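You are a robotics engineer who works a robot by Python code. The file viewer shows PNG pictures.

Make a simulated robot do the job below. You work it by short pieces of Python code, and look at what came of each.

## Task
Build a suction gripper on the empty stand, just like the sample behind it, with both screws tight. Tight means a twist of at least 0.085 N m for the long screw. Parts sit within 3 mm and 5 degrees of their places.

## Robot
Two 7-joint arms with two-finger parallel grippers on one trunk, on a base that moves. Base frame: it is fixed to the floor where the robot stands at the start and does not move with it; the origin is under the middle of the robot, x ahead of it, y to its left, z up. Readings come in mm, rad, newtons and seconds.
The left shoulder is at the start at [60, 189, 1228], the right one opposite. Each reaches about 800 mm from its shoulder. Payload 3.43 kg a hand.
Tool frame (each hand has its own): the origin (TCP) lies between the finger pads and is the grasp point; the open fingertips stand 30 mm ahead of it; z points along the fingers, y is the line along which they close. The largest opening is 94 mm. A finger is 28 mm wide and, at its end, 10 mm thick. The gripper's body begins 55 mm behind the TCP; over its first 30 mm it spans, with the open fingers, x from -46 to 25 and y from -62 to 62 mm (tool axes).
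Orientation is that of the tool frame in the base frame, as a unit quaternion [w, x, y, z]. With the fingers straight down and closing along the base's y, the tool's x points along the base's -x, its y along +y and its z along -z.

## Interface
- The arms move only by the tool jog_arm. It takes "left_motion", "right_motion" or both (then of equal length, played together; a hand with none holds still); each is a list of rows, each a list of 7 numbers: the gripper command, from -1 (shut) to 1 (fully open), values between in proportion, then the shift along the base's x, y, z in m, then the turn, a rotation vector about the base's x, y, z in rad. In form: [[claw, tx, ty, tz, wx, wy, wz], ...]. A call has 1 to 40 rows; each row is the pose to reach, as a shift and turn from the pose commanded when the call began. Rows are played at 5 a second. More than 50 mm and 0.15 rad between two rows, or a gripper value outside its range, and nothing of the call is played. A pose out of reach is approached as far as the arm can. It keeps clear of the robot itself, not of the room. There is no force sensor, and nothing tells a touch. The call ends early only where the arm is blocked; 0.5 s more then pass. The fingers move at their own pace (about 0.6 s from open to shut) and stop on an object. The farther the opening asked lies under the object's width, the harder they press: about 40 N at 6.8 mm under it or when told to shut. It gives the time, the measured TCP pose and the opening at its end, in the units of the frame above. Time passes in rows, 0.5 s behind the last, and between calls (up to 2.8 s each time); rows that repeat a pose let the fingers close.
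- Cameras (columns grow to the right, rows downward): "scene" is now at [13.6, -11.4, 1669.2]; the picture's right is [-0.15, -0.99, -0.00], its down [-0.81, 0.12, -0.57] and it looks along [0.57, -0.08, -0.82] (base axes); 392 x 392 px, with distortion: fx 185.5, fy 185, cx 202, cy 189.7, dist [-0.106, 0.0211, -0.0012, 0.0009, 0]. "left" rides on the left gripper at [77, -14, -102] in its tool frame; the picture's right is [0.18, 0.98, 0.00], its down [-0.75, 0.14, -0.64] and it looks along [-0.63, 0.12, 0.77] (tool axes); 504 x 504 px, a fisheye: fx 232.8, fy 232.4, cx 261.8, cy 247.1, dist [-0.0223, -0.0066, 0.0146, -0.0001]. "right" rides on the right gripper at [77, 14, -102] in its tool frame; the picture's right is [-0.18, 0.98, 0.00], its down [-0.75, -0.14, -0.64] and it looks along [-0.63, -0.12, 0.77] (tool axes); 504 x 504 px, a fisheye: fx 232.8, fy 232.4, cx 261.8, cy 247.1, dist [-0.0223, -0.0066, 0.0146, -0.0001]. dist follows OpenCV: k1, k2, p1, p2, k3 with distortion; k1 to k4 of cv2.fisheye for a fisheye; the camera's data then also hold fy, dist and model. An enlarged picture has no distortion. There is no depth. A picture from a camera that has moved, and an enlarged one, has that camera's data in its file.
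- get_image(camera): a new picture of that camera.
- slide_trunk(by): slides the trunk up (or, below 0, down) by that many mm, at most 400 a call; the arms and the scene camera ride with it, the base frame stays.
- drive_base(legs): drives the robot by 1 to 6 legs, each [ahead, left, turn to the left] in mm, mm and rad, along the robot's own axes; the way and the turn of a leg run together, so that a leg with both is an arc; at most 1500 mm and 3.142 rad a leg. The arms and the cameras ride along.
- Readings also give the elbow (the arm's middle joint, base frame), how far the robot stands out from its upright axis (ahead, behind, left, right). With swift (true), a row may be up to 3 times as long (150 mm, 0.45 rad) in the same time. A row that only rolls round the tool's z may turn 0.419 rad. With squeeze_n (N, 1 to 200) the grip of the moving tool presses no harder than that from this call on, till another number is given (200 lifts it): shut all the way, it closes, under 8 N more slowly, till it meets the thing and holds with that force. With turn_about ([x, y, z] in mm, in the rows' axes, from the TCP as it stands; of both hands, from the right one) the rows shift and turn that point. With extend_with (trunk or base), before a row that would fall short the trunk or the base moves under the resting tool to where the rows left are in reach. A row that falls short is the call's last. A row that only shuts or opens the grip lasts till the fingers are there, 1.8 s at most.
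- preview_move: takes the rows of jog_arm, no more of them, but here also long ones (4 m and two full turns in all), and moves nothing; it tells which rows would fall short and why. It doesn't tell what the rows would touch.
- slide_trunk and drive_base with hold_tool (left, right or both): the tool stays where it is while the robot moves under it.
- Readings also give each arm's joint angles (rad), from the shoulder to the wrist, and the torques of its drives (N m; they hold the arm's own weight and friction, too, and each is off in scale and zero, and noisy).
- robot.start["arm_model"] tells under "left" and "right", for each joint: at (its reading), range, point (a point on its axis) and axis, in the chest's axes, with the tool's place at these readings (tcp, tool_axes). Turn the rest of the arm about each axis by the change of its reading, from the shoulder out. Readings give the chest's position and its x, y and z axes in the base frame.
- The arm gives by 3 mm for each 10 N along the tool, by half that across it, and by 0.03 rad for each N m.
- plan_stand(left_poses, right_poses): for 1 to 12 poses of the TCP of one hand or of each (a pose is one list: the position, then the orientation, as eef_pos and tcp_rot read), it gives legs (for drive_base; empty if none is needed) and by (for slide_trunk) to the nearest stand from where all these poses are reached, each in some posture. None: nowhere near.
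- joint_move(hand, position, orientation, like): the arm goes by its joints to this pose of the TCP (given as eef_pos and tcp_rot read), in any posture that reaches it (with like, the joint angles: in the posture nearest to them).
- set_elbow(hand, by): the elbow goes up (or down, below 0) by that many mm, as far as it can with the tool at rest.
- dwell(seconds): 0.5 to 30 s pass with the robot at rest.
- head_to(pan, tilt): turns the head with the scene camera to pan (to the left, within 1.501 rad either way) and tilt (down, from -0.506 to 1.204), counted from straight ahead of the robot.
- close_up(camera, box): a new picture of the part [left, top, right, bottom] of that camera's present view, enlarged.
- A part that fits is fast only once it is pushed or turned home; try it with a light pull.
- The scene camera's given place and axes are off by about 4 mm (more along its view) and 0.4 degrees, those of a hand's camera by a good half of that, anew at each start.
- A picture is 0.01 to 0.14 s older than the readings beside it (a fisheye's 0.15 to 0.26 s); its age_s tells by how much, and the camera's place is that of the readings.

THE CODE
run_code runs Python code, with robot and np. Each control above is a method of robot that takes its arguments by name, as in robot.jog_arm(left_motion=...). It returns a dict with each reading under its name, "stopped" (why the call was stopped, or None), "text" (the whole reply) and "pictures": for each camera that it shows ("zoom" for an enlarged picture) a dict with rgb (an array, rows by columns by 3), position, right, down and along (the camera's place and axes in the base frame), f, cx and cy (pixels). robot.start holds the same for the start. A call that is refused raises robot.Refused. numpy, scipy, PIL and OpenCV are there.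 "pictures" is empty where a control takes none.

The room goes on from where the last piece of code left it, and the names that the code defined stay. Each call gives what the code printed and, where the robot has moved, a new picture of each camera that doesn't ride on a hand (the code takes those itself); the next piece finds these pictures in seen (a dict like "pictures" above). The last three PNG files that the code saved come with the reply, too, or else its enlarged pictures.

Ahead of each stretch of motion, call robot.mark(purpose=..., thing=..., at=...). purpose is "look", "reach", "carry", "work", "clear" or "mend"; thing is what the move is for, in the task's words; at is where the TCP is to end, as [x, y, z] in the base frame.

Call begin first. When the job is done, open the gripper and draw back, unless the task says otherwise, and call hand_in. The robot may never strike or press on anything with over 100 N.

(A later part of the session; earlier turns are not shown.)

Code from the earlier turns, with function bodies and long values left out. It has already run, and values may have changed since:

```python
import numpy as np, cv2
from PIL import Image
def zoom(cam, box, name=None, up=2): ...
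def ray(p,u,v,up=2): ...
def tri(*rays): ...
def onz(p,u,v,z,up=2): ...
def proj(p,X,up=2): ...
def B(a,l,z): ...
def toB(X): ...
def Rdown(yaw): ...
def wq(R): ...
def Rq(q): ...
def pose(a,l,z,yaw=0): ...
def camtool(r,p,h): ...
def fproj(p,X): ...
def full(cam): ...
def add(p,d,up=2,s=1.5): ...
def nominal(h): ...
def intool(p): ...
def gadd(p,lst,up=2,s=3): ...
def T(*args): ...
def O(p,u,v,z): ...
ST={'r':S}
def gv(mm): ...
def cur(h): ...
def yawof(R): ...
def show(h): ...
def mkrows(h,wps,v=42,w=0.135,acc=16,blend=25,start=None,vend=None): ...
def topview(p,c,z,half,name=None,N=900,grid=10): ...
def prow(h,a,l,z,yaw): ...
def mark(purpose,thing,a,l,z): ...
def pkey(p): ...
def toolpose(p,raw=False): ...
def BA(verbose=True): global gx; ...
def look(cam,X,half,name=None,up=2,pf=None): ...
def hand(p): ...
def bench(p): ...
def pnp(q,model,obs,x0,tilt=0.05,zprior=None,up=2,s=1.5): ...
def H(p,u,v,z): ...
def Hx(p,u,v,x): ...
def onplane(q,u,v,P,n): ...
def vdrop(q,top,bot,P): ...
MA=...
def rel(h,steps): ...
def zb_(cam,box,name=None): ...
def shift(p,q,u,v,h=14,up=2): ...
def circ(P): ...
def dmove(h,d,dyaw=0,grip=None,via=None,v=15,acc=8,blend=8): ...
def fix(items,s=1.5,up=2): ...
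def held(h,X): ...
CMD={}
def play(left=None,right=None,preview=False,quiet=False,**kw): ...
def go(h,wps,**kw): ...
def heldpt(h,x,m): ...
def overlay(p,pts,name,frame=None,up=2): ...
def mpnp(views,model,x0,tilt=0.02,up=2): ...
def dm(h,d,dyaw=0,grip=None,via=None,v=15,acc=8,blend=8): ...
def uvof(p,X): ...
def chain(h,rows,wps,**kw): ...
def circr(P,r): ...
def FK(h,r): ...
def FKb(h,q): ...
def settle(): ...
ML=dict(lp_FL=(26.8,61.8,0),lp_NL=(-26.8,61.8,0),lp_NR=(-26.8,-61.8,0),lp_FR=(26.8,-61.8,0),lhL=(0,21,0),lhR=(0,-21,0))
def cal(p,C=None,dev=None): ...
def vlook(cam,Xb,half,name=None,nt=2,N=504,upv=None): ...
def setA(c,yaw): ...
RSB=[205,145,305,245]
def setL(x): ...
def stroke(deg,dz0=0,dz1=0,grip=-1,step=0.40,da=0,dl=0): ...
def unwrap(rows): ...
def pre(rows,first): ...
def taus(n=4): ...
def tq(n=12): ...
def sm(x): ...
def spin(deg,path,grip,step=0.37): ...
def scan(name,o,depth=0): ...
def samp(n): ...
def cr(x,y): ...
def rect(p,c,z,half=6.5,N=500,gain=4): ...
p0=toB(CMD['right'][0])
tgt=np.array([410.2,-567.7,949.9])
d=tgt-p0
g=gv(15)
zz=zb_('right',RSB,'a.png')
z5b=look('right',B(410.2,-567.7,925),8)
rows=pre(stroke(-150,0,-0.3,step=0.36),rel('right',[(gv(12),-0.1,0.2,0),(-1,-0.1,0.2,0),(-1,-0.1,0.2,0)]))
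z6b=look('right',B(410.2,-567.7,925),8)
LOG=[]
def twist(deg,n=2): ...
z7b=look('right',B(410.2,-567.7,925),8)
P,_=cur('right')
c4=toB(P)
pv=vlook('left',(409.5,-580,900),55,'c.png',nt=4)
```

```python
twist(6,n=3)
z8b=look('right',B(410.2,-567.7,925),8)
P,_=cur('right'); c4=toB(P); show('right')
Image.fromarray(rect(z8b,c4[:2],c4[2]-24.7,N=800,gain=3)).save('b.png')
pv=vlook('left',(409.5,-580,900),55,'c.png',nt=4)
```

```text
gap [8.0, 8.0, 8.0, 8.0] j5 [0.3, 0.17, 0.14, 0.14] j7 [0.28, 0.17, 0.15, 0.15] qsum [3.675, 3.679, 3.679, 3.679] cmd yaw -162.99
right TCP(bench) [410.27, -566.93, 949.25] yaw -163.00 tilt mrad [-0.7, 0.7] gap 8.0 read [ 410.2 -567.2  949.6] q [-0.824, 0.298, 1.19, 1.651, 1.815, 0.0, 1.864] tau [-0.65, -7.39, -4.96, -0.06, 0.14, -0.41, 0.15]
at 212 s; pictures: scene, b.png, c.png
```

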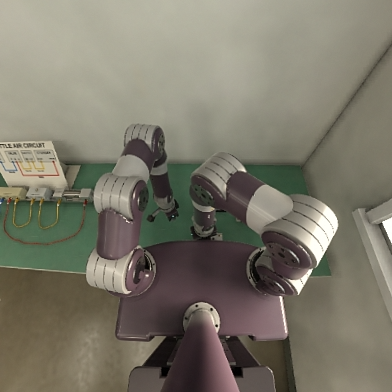

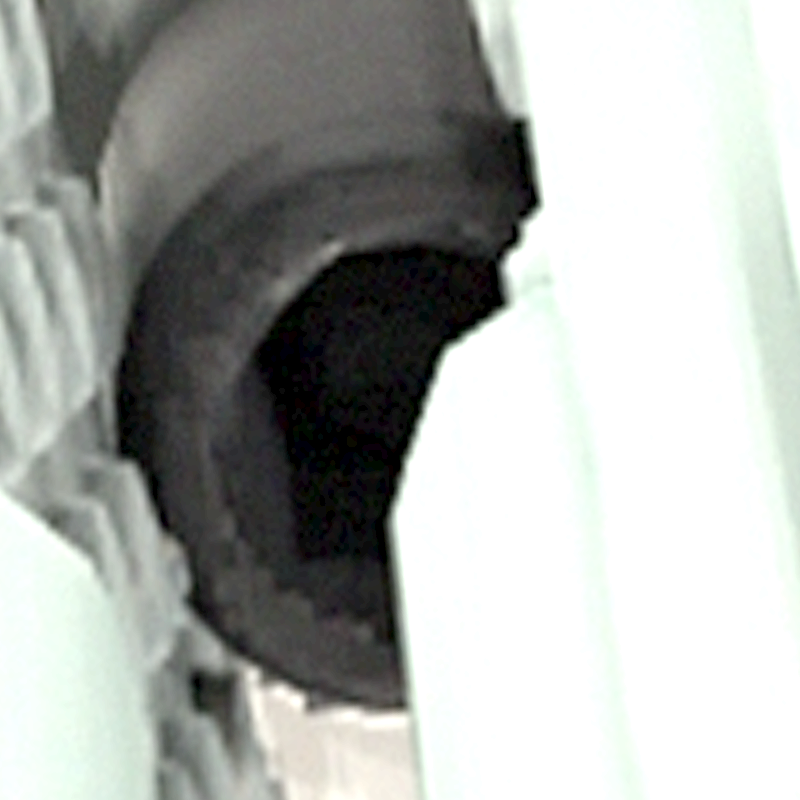

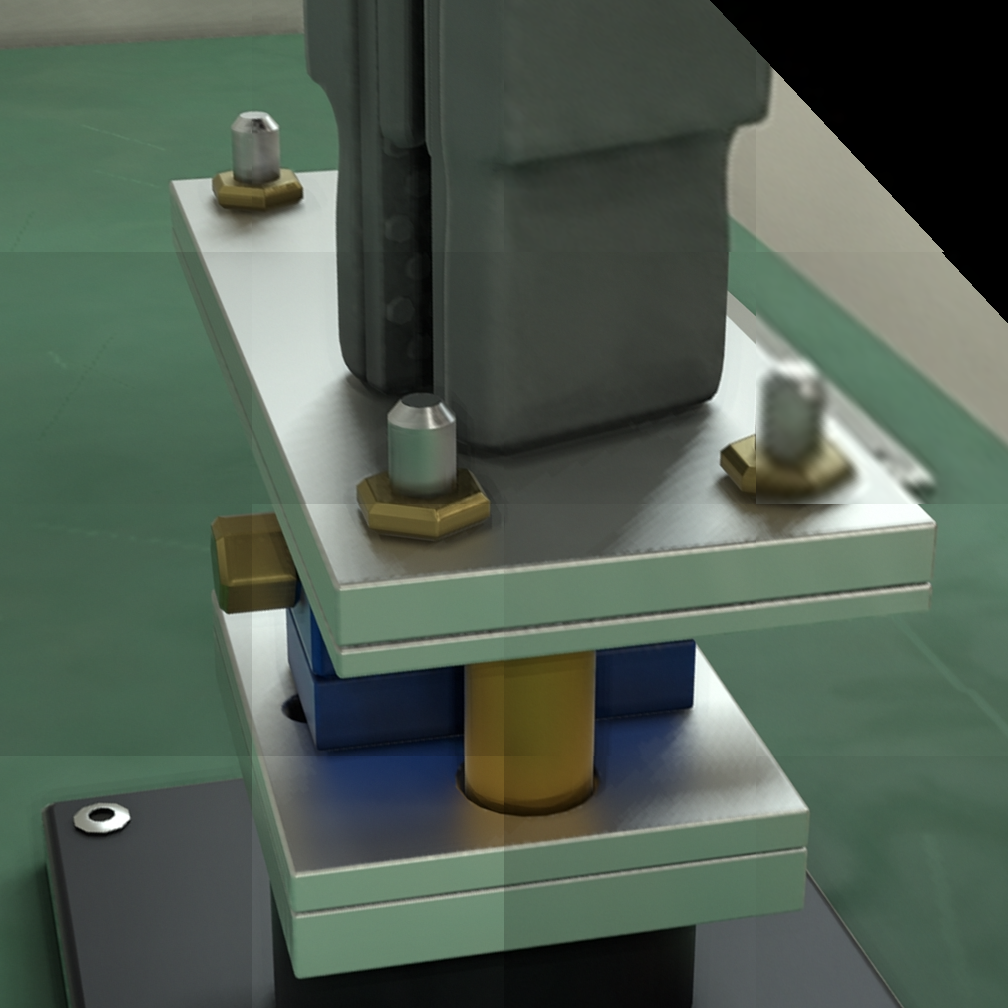

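```python
def twist(deg,n=2,step=0.05):
    a=np.radians(deg); xs=[]; x=a
    for s in [0.008,0.016,0.03]:
        if x<=0.004: break
        xs.append(x); x-=s
    while x>0.01: xs.append(x); x-=step
    rows=[[-1.,0.,0.,0.,0.,0.,-float(v)] for v in xs[::-1]]
    r=play(right=rows,quiet=True); rs=[r]+[robot.dwell(seconds=0.5) for _ in range(n)]; ST['r']=rs[-1]
    print('gap',[x['right_finger_gap'] for x in rs],'j5',[x['right_joint torques'][4] for x in rs],'j7',[x['right_joint torques'][6] for x in rs],'qsum',[round(x['right_joint angles'][4]+x['right_joint angles'][6],3) for x in rs], 'cmd yaw %.2f'%np.degrees(yawof(CMD['right'][1])))
    LOG.append(rs)
def hexpic(name='b.png',gain=3):
    P,_=cur('right'); c4=toB(P)
    z=look('right',B(c4[0],c4[1],c4[2]-24.7),8)
    Image.fromarray(rect(z,c4[:2],c4[2]-24.7,N=800,gain=gain)).save(name); return z
twist(30,n=2)
z9b=hexpic(); show('right')
pv=vlook('left',(409.5,-580,900),55,'c.png',nt=4)
```

```text
gap [8.4, 8.4, 8.4] j5 [0.3, 0.17, 0.22] j7 [0.31, 0.21, 0.18] qsum [4.205, 4.208, 4.208] cmd yaw -192.91
right TCP(bench) [409.07, -567.19, 949.45] yaw -192.88 tilt mrad [-2.0, -3.2] gap 8.4 read [ 409.5 -567.3  948.3] q [-0.827, 0.307, 1.178, 1.658, 2.08, -0.002, 2.128] tau [-1.12, -8.36, -6.04, -1.2, 0.22, 0.14, 0.18]
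at 216 s; pictures: scene, b.png, c.png
```

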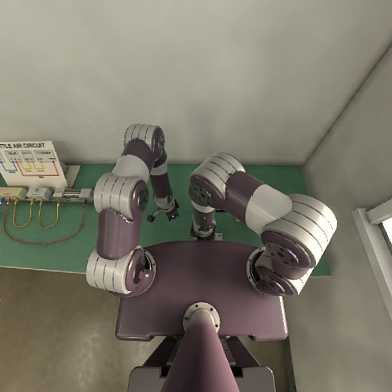

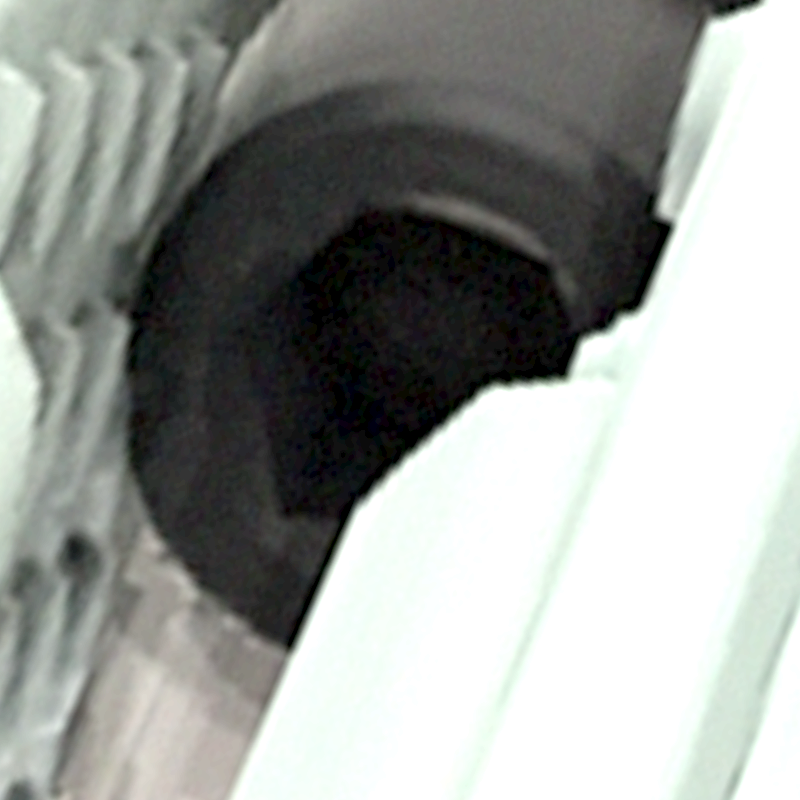

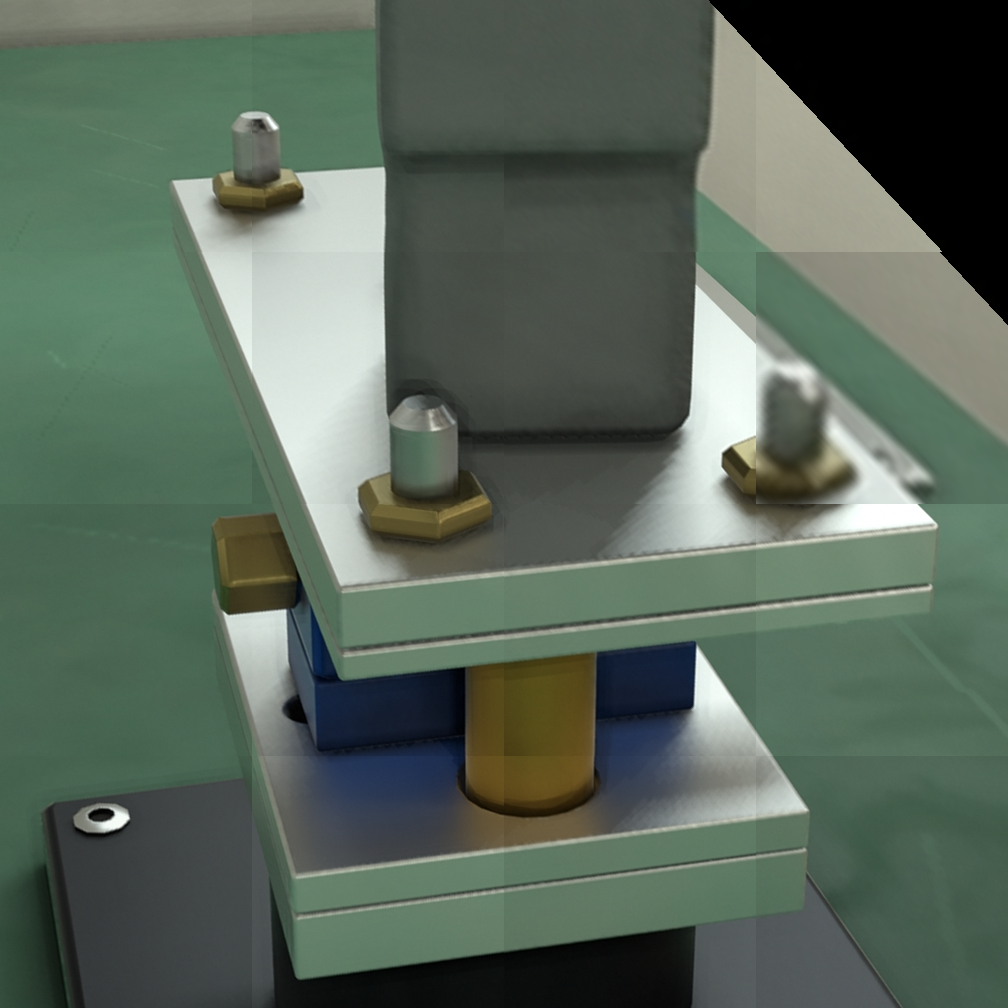

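```python
twist(5,n=2)
z10b=hexpic('a.png')
mark('clear','long screw (left)',409.7,-567.3,949.3)
r=play(right=rel('right',[(gv(15),0,0,0)]),quiet=True); rs=[r]+[robot.dwell(seconds=0.5) for _ in range(2)]; ST['r']=rs[-1]
print('j5',[x['right_joint torques'][4] for x in rs],'j7',[x['right_joint torques'][6] for x in rs],'qsum',[round(x['right_joint angles'][4]+x['right_joint angles'][6],3) for x in rs])
z11b=hexpic('b.png'); show('right')
pv=vlook('left',(409.5,-580,900),55,'c.png',nt=4)
```

```text
gap [8.8, 8.6, 8.6] j5 [0.28, 0.15, 0.15] j7 [0.25, 0.16, 0.16] qsum [4.291, 4.291, 4.291] cmd yaw -197.87
j5 [0.13, 0.09, 0.09] j7 [0.13, 0.13, 0.11] qsum [4.303, 4.303, 4.303]
right TCP(bench) [409.78, -566.27, 950.29] yaw -198.30 tilt mrad [-0.7, -1.5] gap 14.8 read [ 410.4 -567.2  948.3] q [-0.829, 0.302, 1.185, 1.653, 2.128, -0.002, 2.175] tau [-0.92, -7.65, -4.88, -0.13, 0.09, -0.26, 0.11]
at 220 s; pictures: scene, a.png, b.png, c.png
```

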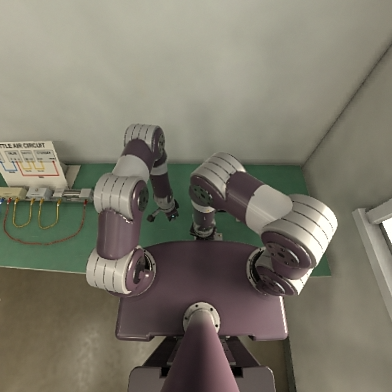

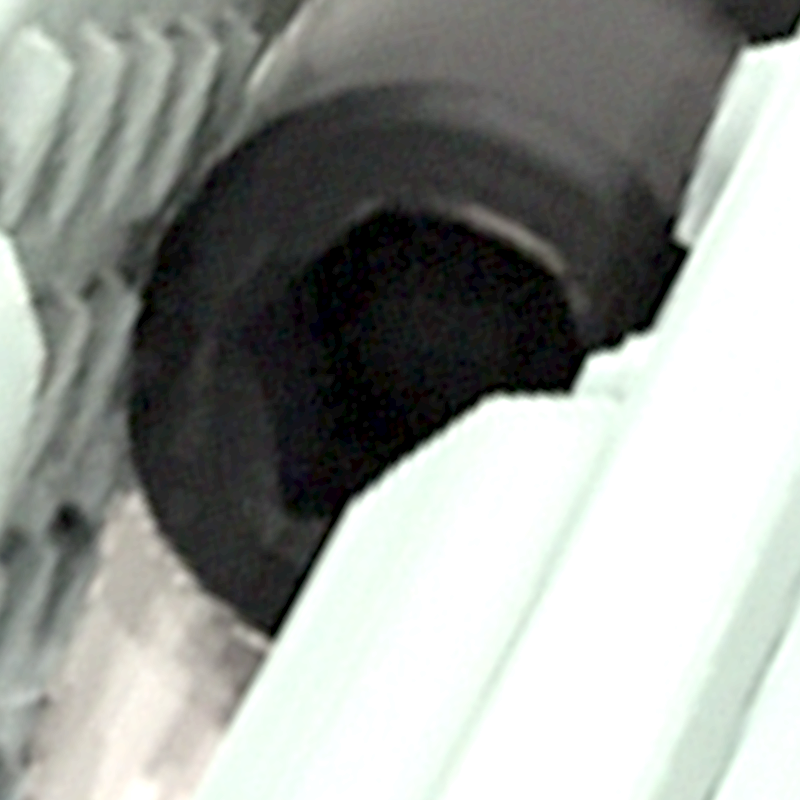

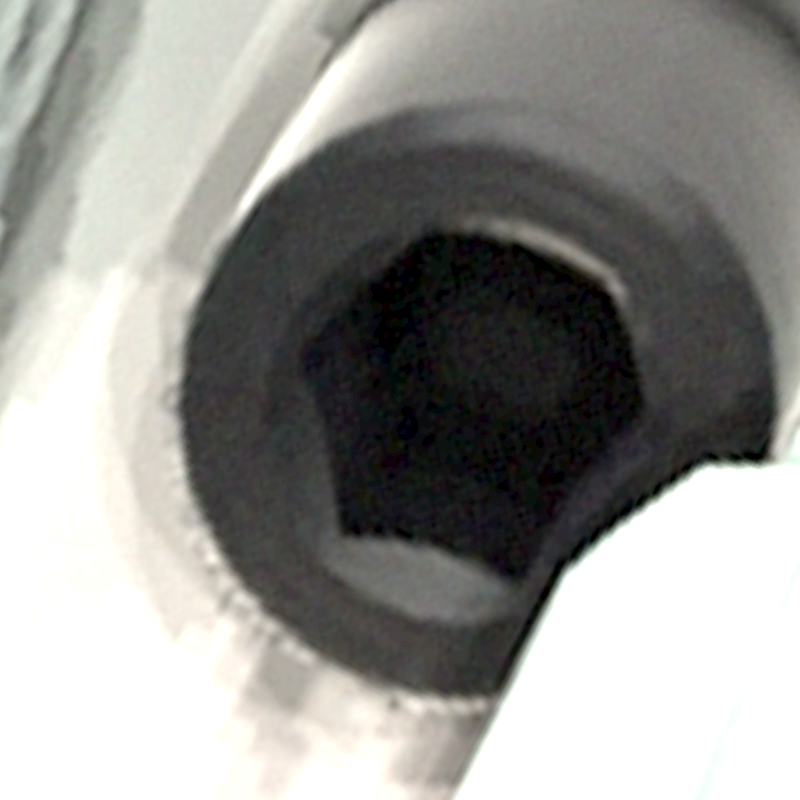

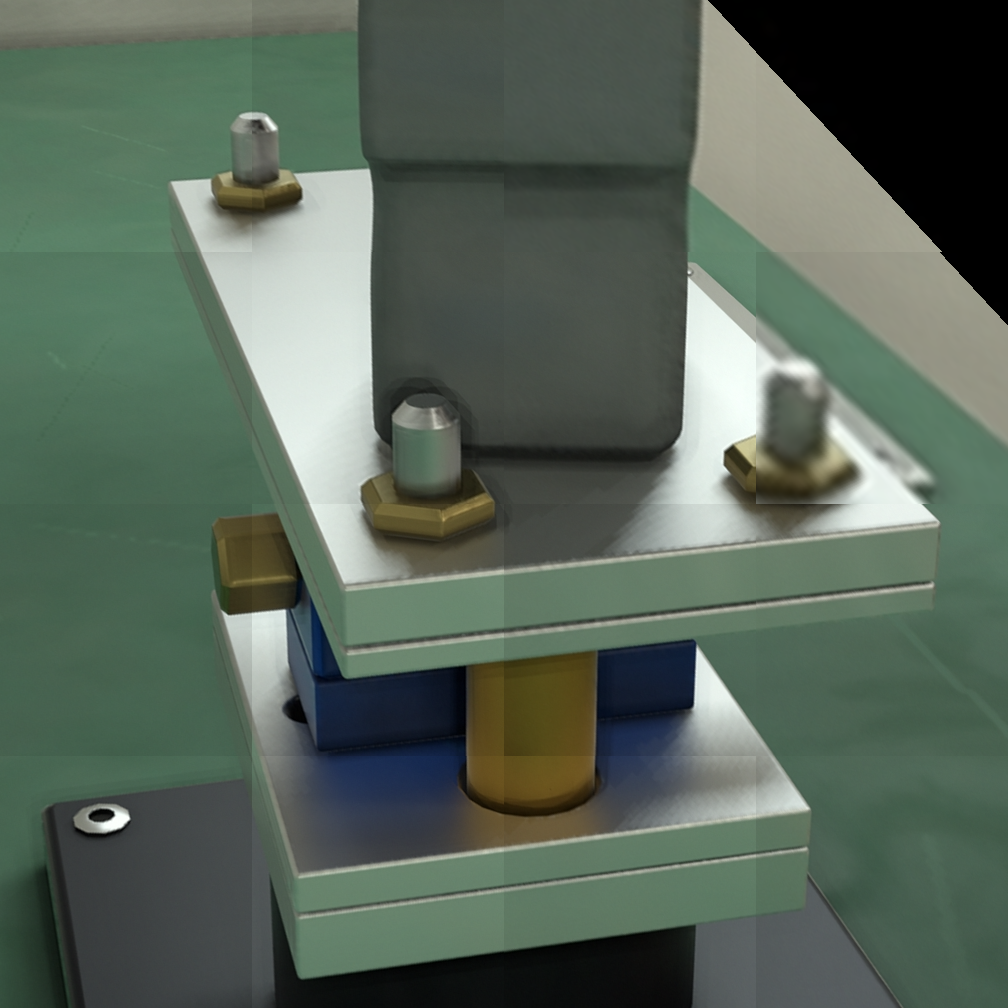

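```python
print('L now',O(z11b,*(np.array(fproj(cal(z11b),B(409.78,-566.27-(475-400)/800*13,950.29-24.7))[0])*2),950.29-24.7))
x=pnp(bench(pv),ML,{'lp_FL':(344,585),'lp_NL':(939,522),'lp_FR':(170,181),'nFL':(426,401),'nFR':(254,116)},(409.5,-588.5,919.3,0),tilt=0.005)
p0=toB(CMD['right'][0]); print(p0)
tgt=(409.0,-609.5,949.6)
mark('reach','long screw (right)',*tgt)
rows=go('right',[((p0[0],p0[1]-2,961),None,None),((tgt[0],tgt[1]+2,961),178,None),(tgt,178,None,7)],v=20,acc=9,blend=5)
play(right=rows); settle(); show('right')
zz=zb_('right',RSB,'a.png')
z12b=hexpic('b.png')
```

```text
L now [ 409.8 -567.5  925.6]
pos [409.44, -589.91, 917.98] rx,ry,yaw deg [-0.18, -0.15, -0.93] sd [0.14, 0.52, 0.21] [0.09, 0.16, 0.09] rms px 0.4
[ 410.  -567.2  949.7]
7 rows, t 221.7 stopped None
right TCP(bench) [409.29, -610.83, 949.69] yaw -182.04 tilt mrad [-0.8, 1.7] gap 14.5 read [ 408.6 -609.6  948.4] q [-0.693, 0.108, 1.419, 1.613, 1.92, 0.002, 1.963] tau [-1.44, -6.55, -4.94, -0.28, 0.1, -0.23, 0.14]
   meas-cmd [ 0.3 -1.3  0.1] [ 1.7  0.8 -0.7]
right TCP(bench) [409.24, -610.77, 949.78] yaw -182.04 tilt mrad [-0.8, 0.9] gap 14.4 read [ 408.6 -609.6  948.4] q [-0.695, 0.108, 1.419, 1.613, 1.922, 0.002, 1.963] tau [-1.29, -6.56, -4.51, -0.29, 0.09, -0.15, 0.13]
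at 222 s; pictures: scene, a.png, b.png
```

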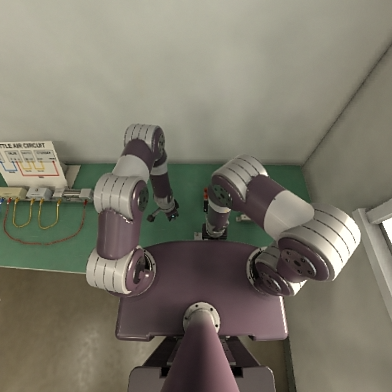

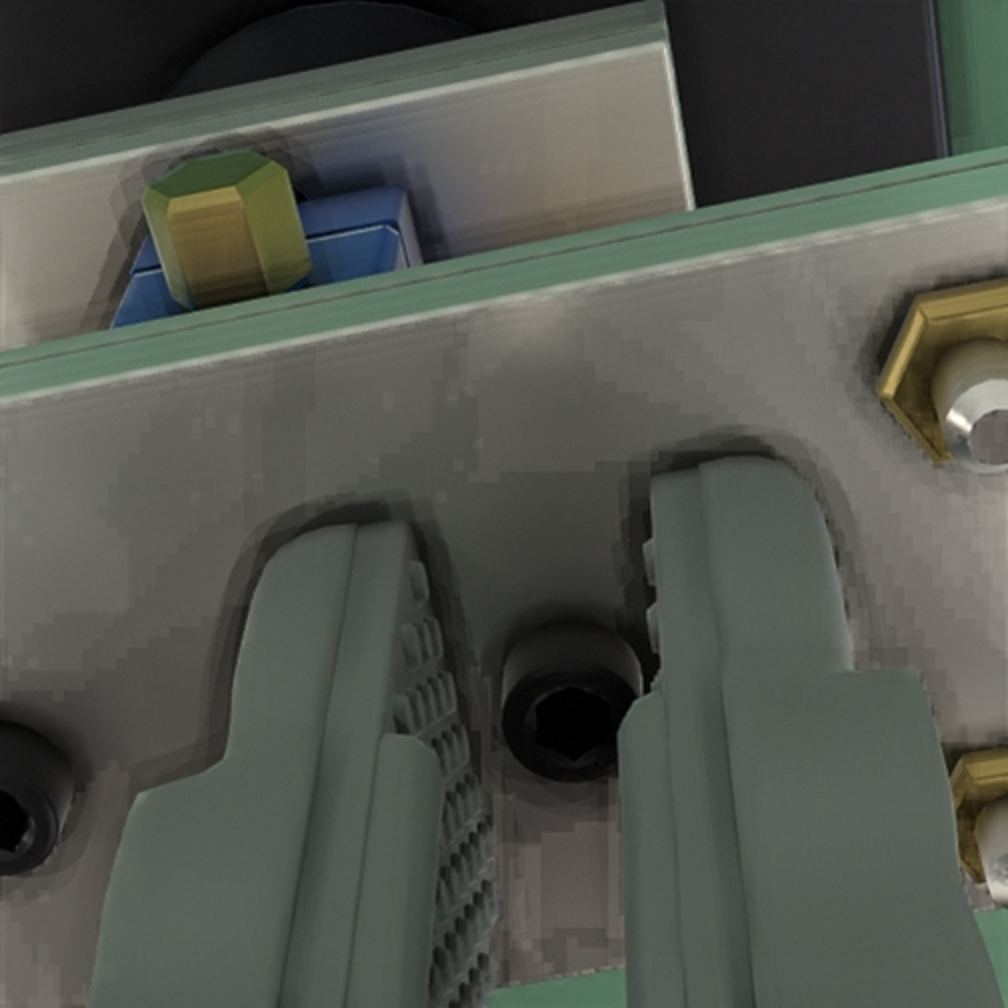

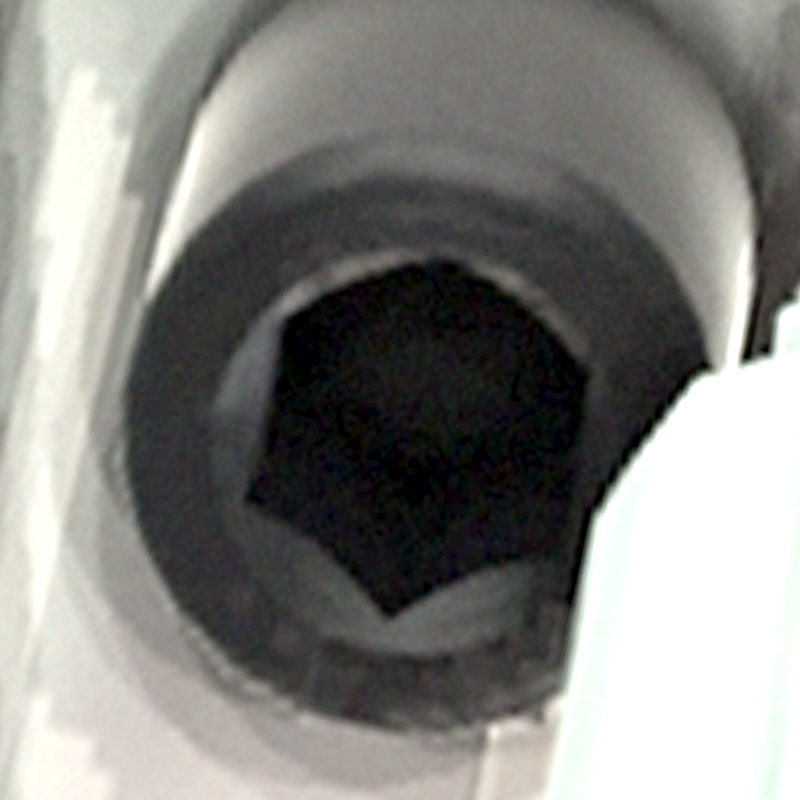

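```python
mark('work','long screw (right): tighten it',409.0,-609.8,949.6)
xs=[0.03,0.07,0.11,0.15,0.19,0.22,0.236,0.244]
rows=rel('right',[(-1,-0.2,-0.2,0),(-1,-0.2,-0.2,0)])
rows+=[rows[-1][:6]+[-x] for x in xs]
r=play(right=rows,quiet=True); rs=[r]+[robot.dwell(seconds=0.5) for _ in range(2)]; ST['r']=rs[-1]
print('gap',[x['right_finger_gap'] for x in rs],'j5',[x['right_joint torques'][4] for x in rs],'j7',[x['right_joint torques'][6] for x in rs],'qsum',[round(x['right_joint angles'][4]+x['right_joint angles'][6],3) for x in rs])
z13b=hexpic('b.png'); show('right')
pv=vlook('left',(409.5,-580,900),55,'c.png',nt=4)
```

```text
gap [8.1, 8.1, 8.1] j5 [0.25, 0.14, 0.02] j7 [0.23, 0.17, 0.08] qsum [4.121, 4.121, 4.121]
right TCP(bench) [407.94, -609.52, 949.24] yaw -195.94 tilt mrad [-4.3, 6.8] gap 8.1 read [ 407.7 -611.5  949. ] q [-0.688, 0.108, 1.417, 1.616, 2.039, 0.007, 2.082] tau [-0.16, -5.92, -4.92, -0.13, 0.02, -0.44, 0.08]
at 226 s; pictures: scene, b.png, c.png
```

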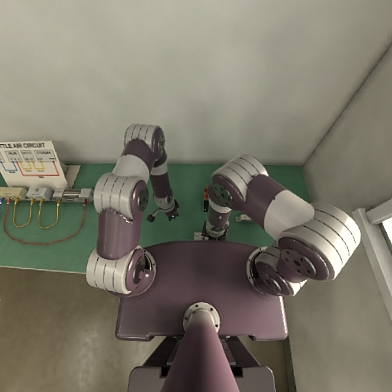

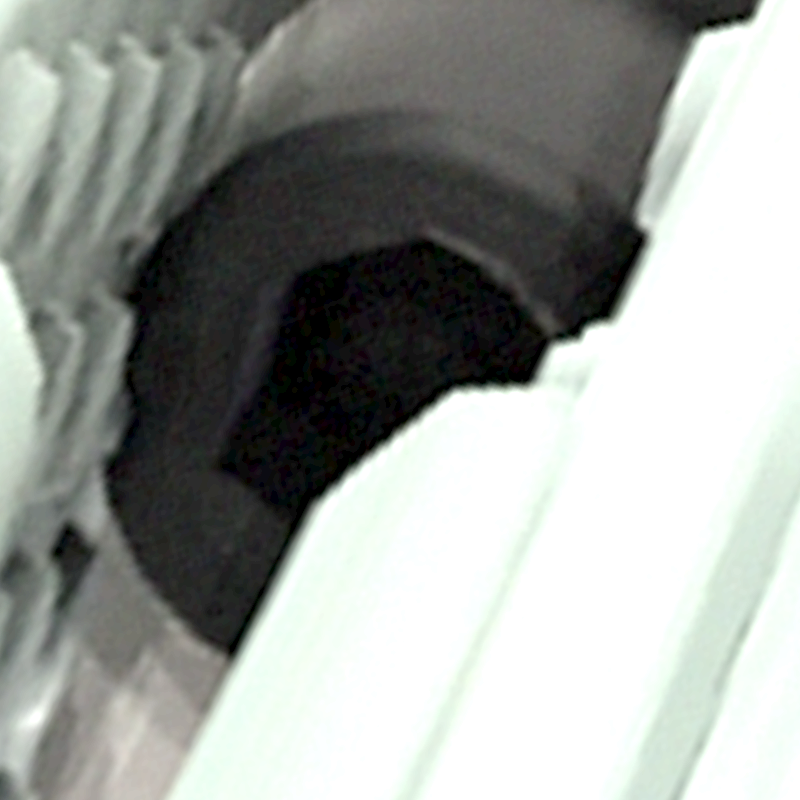

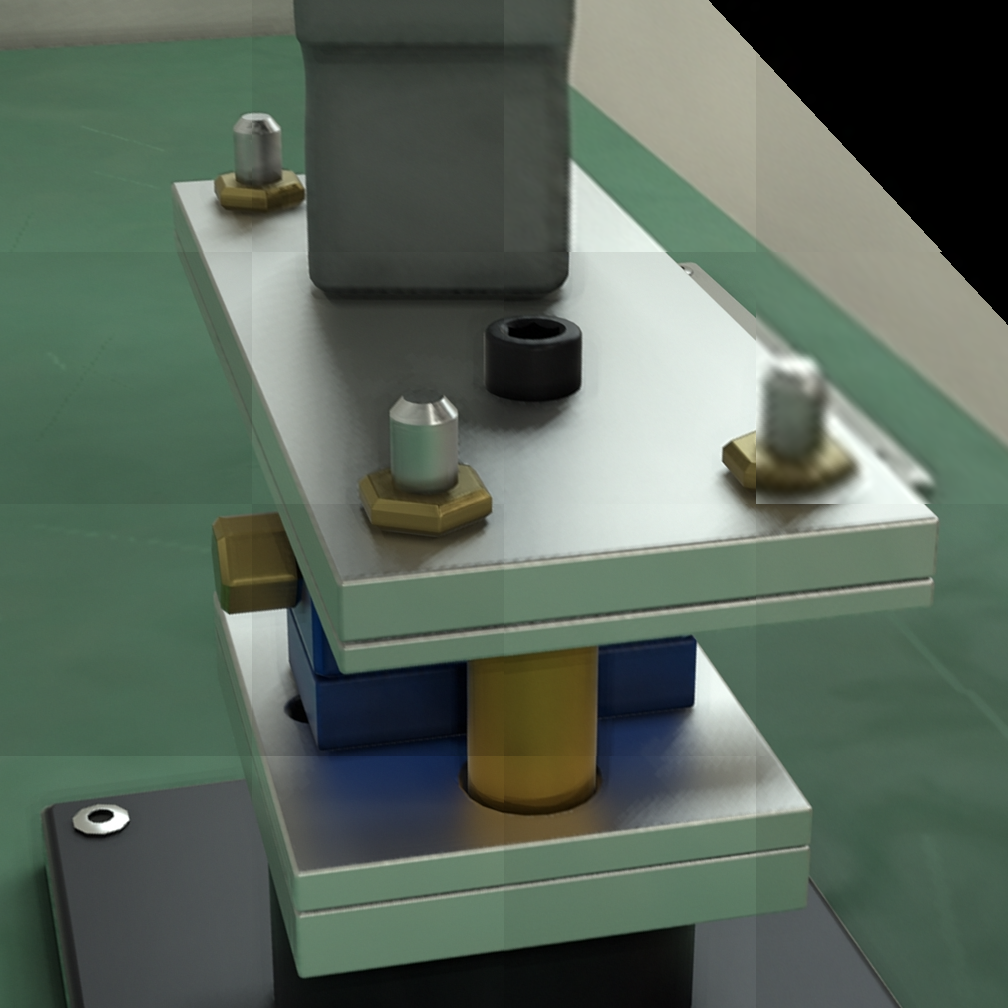

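```python
xs=[0.03,0.07,0.11,0.15,0.19,0.22,0.236,0.244]
rows=[[-1.]+[float(v) for v in B(0.2,0.6,0)/1000*min(1,(i+1)/3)]+[0.,0.,-x] for i,x in enumerate(xs)]
r=play(right=rows,quiet=True); rs=[r]+[robot.dwell(seconds=0.5) for _ in range(1)]; ST['r']=rs[-1]
print('gap',[x['right_finger_gap'] for x in rs],'j5',[x['right_joint torques'][4] for x in rs],'j7',[x['right_joint torques'][6] for x in rs],'qsum',[round(x['right_joint angles'][4]+x['right_joint angles'][6],3) for x in rs])
z14b=hexpic('b.png'); show('right')
pv=vlook('left',(409.5,-580,900),55,'c.png',nt=4)
```

```text
gap [8.1, 8.1] j5 [0.32, 0.16] j7 [0.28, 0.18] qsum [4.368, 4.37]
right TCP(bench) [407.55, -610.05, 949.55] yaw 150.11 tilt mrad [-1.9, 0.8] gap 8.1 read [ 407.4 -611.2  948.9] q [-0.695, 0.108, 1.419, 1.614, 2.164, 0.002, 2.206] tau [-0.58, -6.87, -5.01, 0.14, 0.16, -0.44, 0.18]
at 228 s; pictures: scene, b.png, c.png
```

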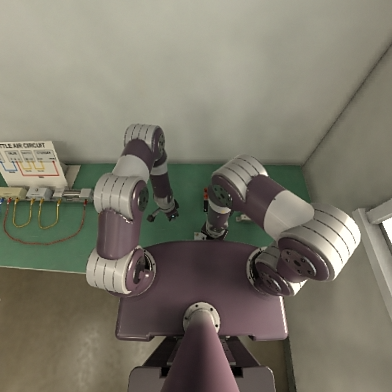

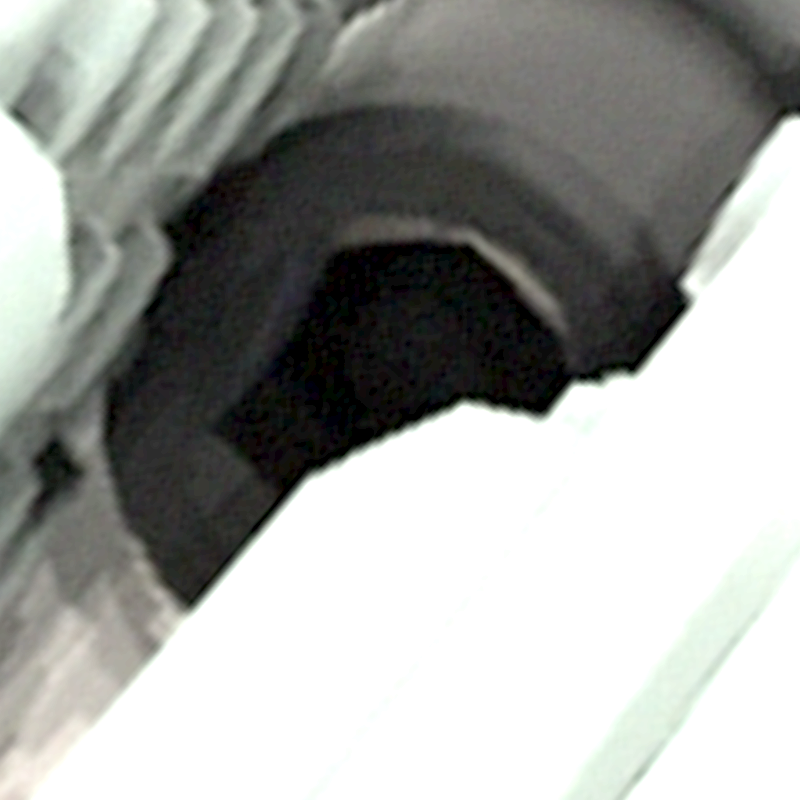

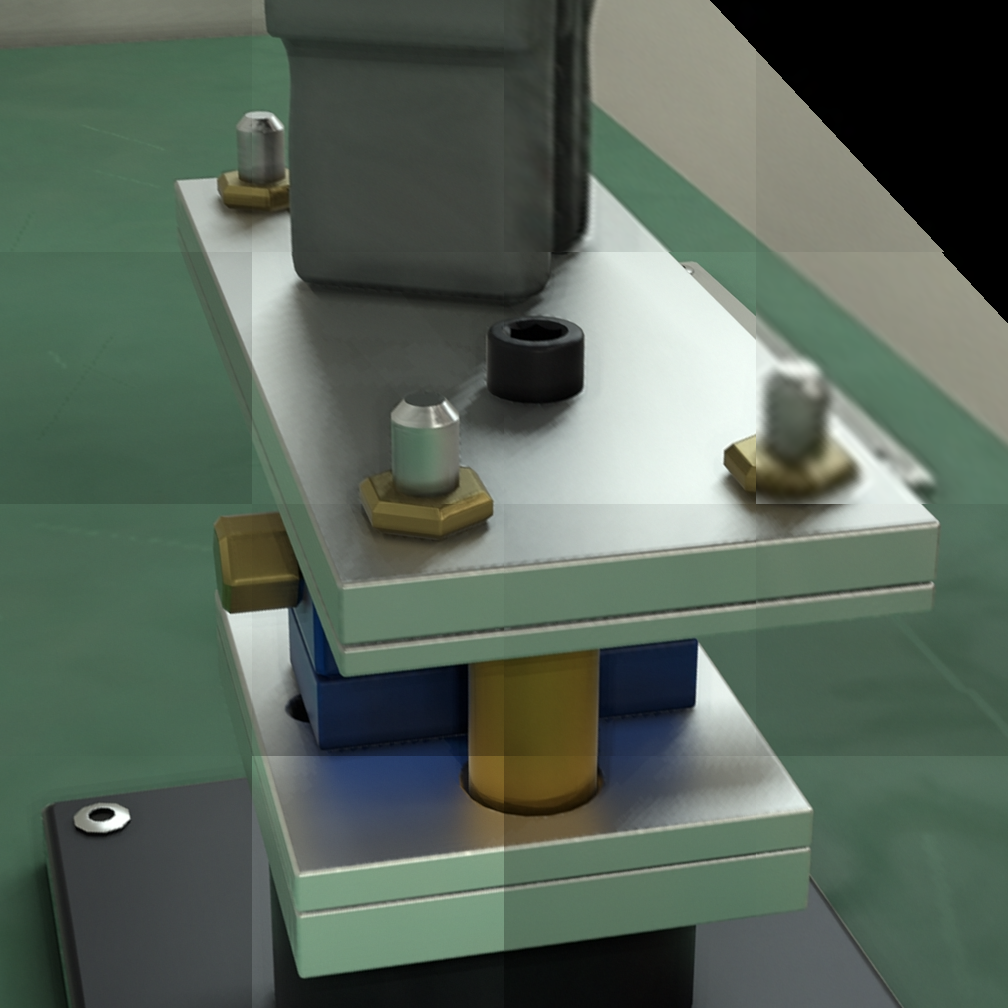

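```python
xs=[0.03,0.07,0.11,0.15,0.19,0.22,0.236,0.244]
rows=[[-1.]+[float(v) for v in B(0.5,0.2,0)/1000*min(1,(i+1)/3)]+[0.,0.,-x] for i,x in enumerate(xs)]
r=play(right=rows,quiet=True); rs=[r]+[robot.dwell(seconds=0.5) for _ in range(1)]; ST['r']=rs[-1]
print('gap',[x['right_finger_gap'] for x in rs],'j5',[x['right_joint torques'][4] for x in rs],'j7',[x['right_joint torques'][6] for x in rs],'qsum',[round(x['right_joint angles'][4]+x['right_joint angles'][6],3) for x in rs])
z15b=hexpic('b.png'); show('right')
pv=vlook('left',(409.5,-580,900),55,'c.png',nt=4)
```

```text
gap [8.7, 8.7] j5 [0.41, 0.23] j7 [0.34, 0.24] qsum [4.613, 4.614]
right TCP(bench) [408.7, -608.63, 948.31] yaw 136.00 tilt mrad [-5.0, -1.9] gap 8.7 read [ 407.8 -611.3  949. ] q [-0.693, 0.124, 1.4, 1.621, 2.286, 0.002, 2.328] tau [-0.44, -6.81, -6.38, -1.41, 0.23, -0.08, 0.24]
at 231 s; pictures: scene, b.png, c.png
```

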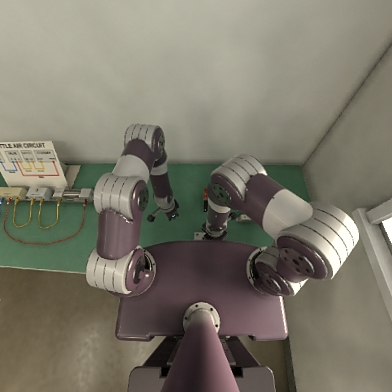

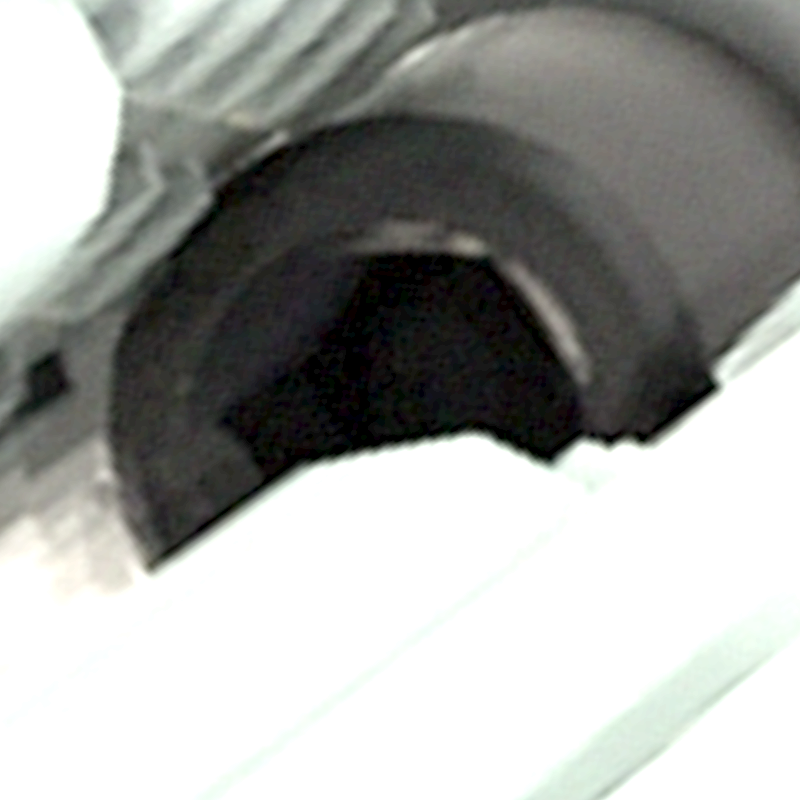

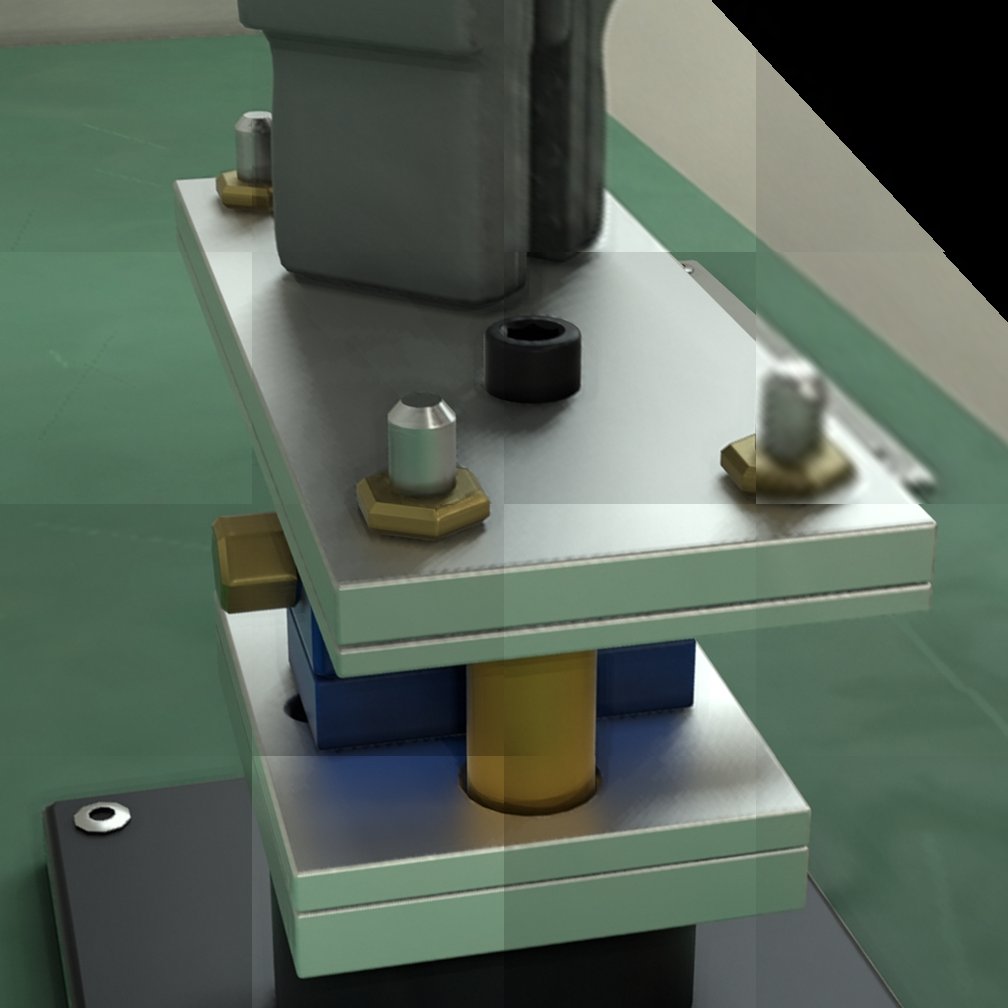

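```python
fix([(pv,{'FR':(102,817)})])
x=pnp(bench(pv),ML,{'lp_FL':(339,585),'lp_NL':(935,522),'lp_FR':(175,180),'nFL':(422,400),'nFR':(258,116)},(409.5,-588.5,919.3,0),tilt=0.005,zprior=(919.2,0.2))
xa=pnp(bench(pv),MA,{'a1':(297,874),'a2':(808,810),'a4':(217,592)},(409.5,-588.5,873.1,0),tilt=0.005,zprior=(873.1,0.2))
pf=full('right'); Image.fromarray(pf['rgb']).resize((1008,1008),Image.LANCZOS).save('a.png')
zb=zb_('right',[175,95,345,265],'b.png')
```

```text
fix [-0.41, -0.46, 0.47, -0.42, 0.05, -0.32] sd [0.39, 0.6, 0.47] res px [0.3, -0.4]
pos [408.79, -589.66, 918.84] rx,ry,yaw deg [-0.1, 0.01, -1.44] sd [0.12, 0.4, 0.14] [0.09, 0.16, 0.08] rms px 1.0
pos [408.59, -588.78, 872.9] rx,ry,yaw deg [0.16, -0.07, -1.84] sd [0.13, 0.35, 0.18] [0.18, 0.2, 0.19] rms px 1.3
at 231 s; pictures: a.png, b.png
```

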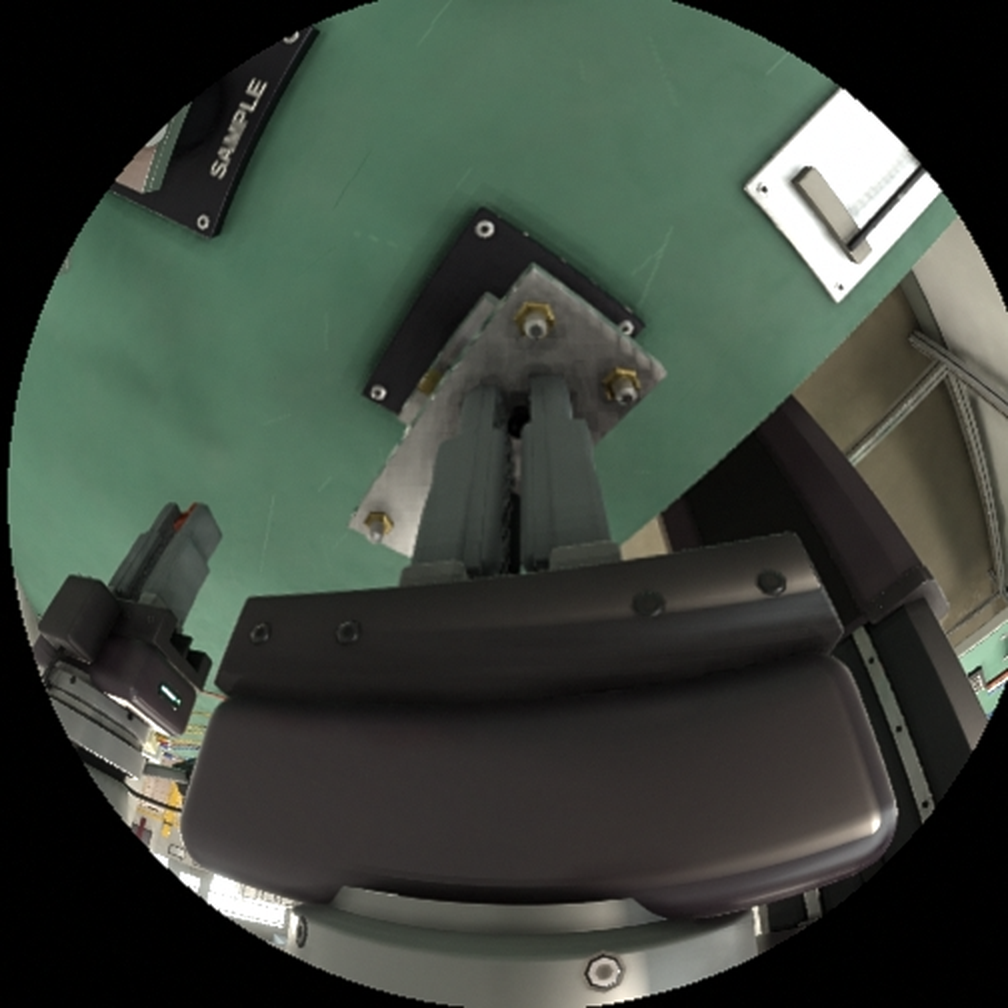

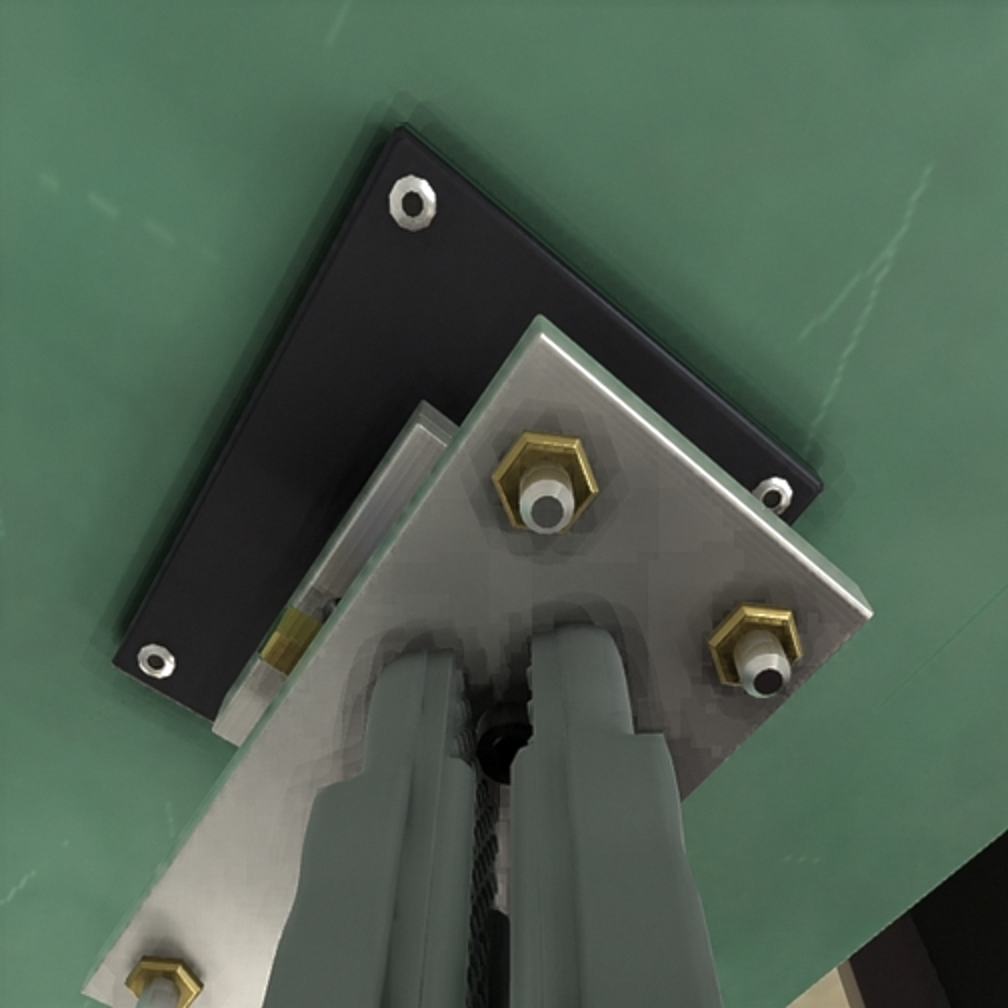

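```python
fix([(zb,{'FR':(412,202),'FL':(156,660),'NR':(773,495)})])
x=pnp(bench(zb),ML,{'lp_FR':(543,332),'lp_NR':(871,614),'lp_FL':(84,991),'nFR':(547,512),'nNR':(768,682)},(409.5,-588.5,919.3,0),tilt=0.005,zprior=(919.2,0.3))
xa=pnp(bench(zb),MA,{'a4':(420,420),'a1':(212,731)},(409.5,-588.5,873.1,0),tilt=0.003,zprior=(873.1,0.2))
# where is cup C, from this camera
pc=vlook('right',(743,-735,835),60,'a.png',nt=2)
pc2=look('scene',B(743,-735,835),60,'b.png')
```

```text
fix [-0.39, -0.21, 0.39, -0.02, 0.26, -0.1] sd [0.27, 0.27, 0.47] res px [0.7, -1.1, -0.1, 0.8, -0.4, 0.9]
pos [409.06, -588.33, 918.56] rx,ry,yaw deg [-0.09, 0.07, -1.49] sd [0.13, 0.11, 0.22] [0.19, 0.24, 0.11] rms px 1.5
pos [408.75, -588.41, 873.14] rx,ry,yaw deg [0.05, -0.02, -1.75] sd [0.17, 0.24, 0.2] [0.17, 0.17, 0.29] rms px 0.9
at 231 s; pictures: a.png, b.png
```

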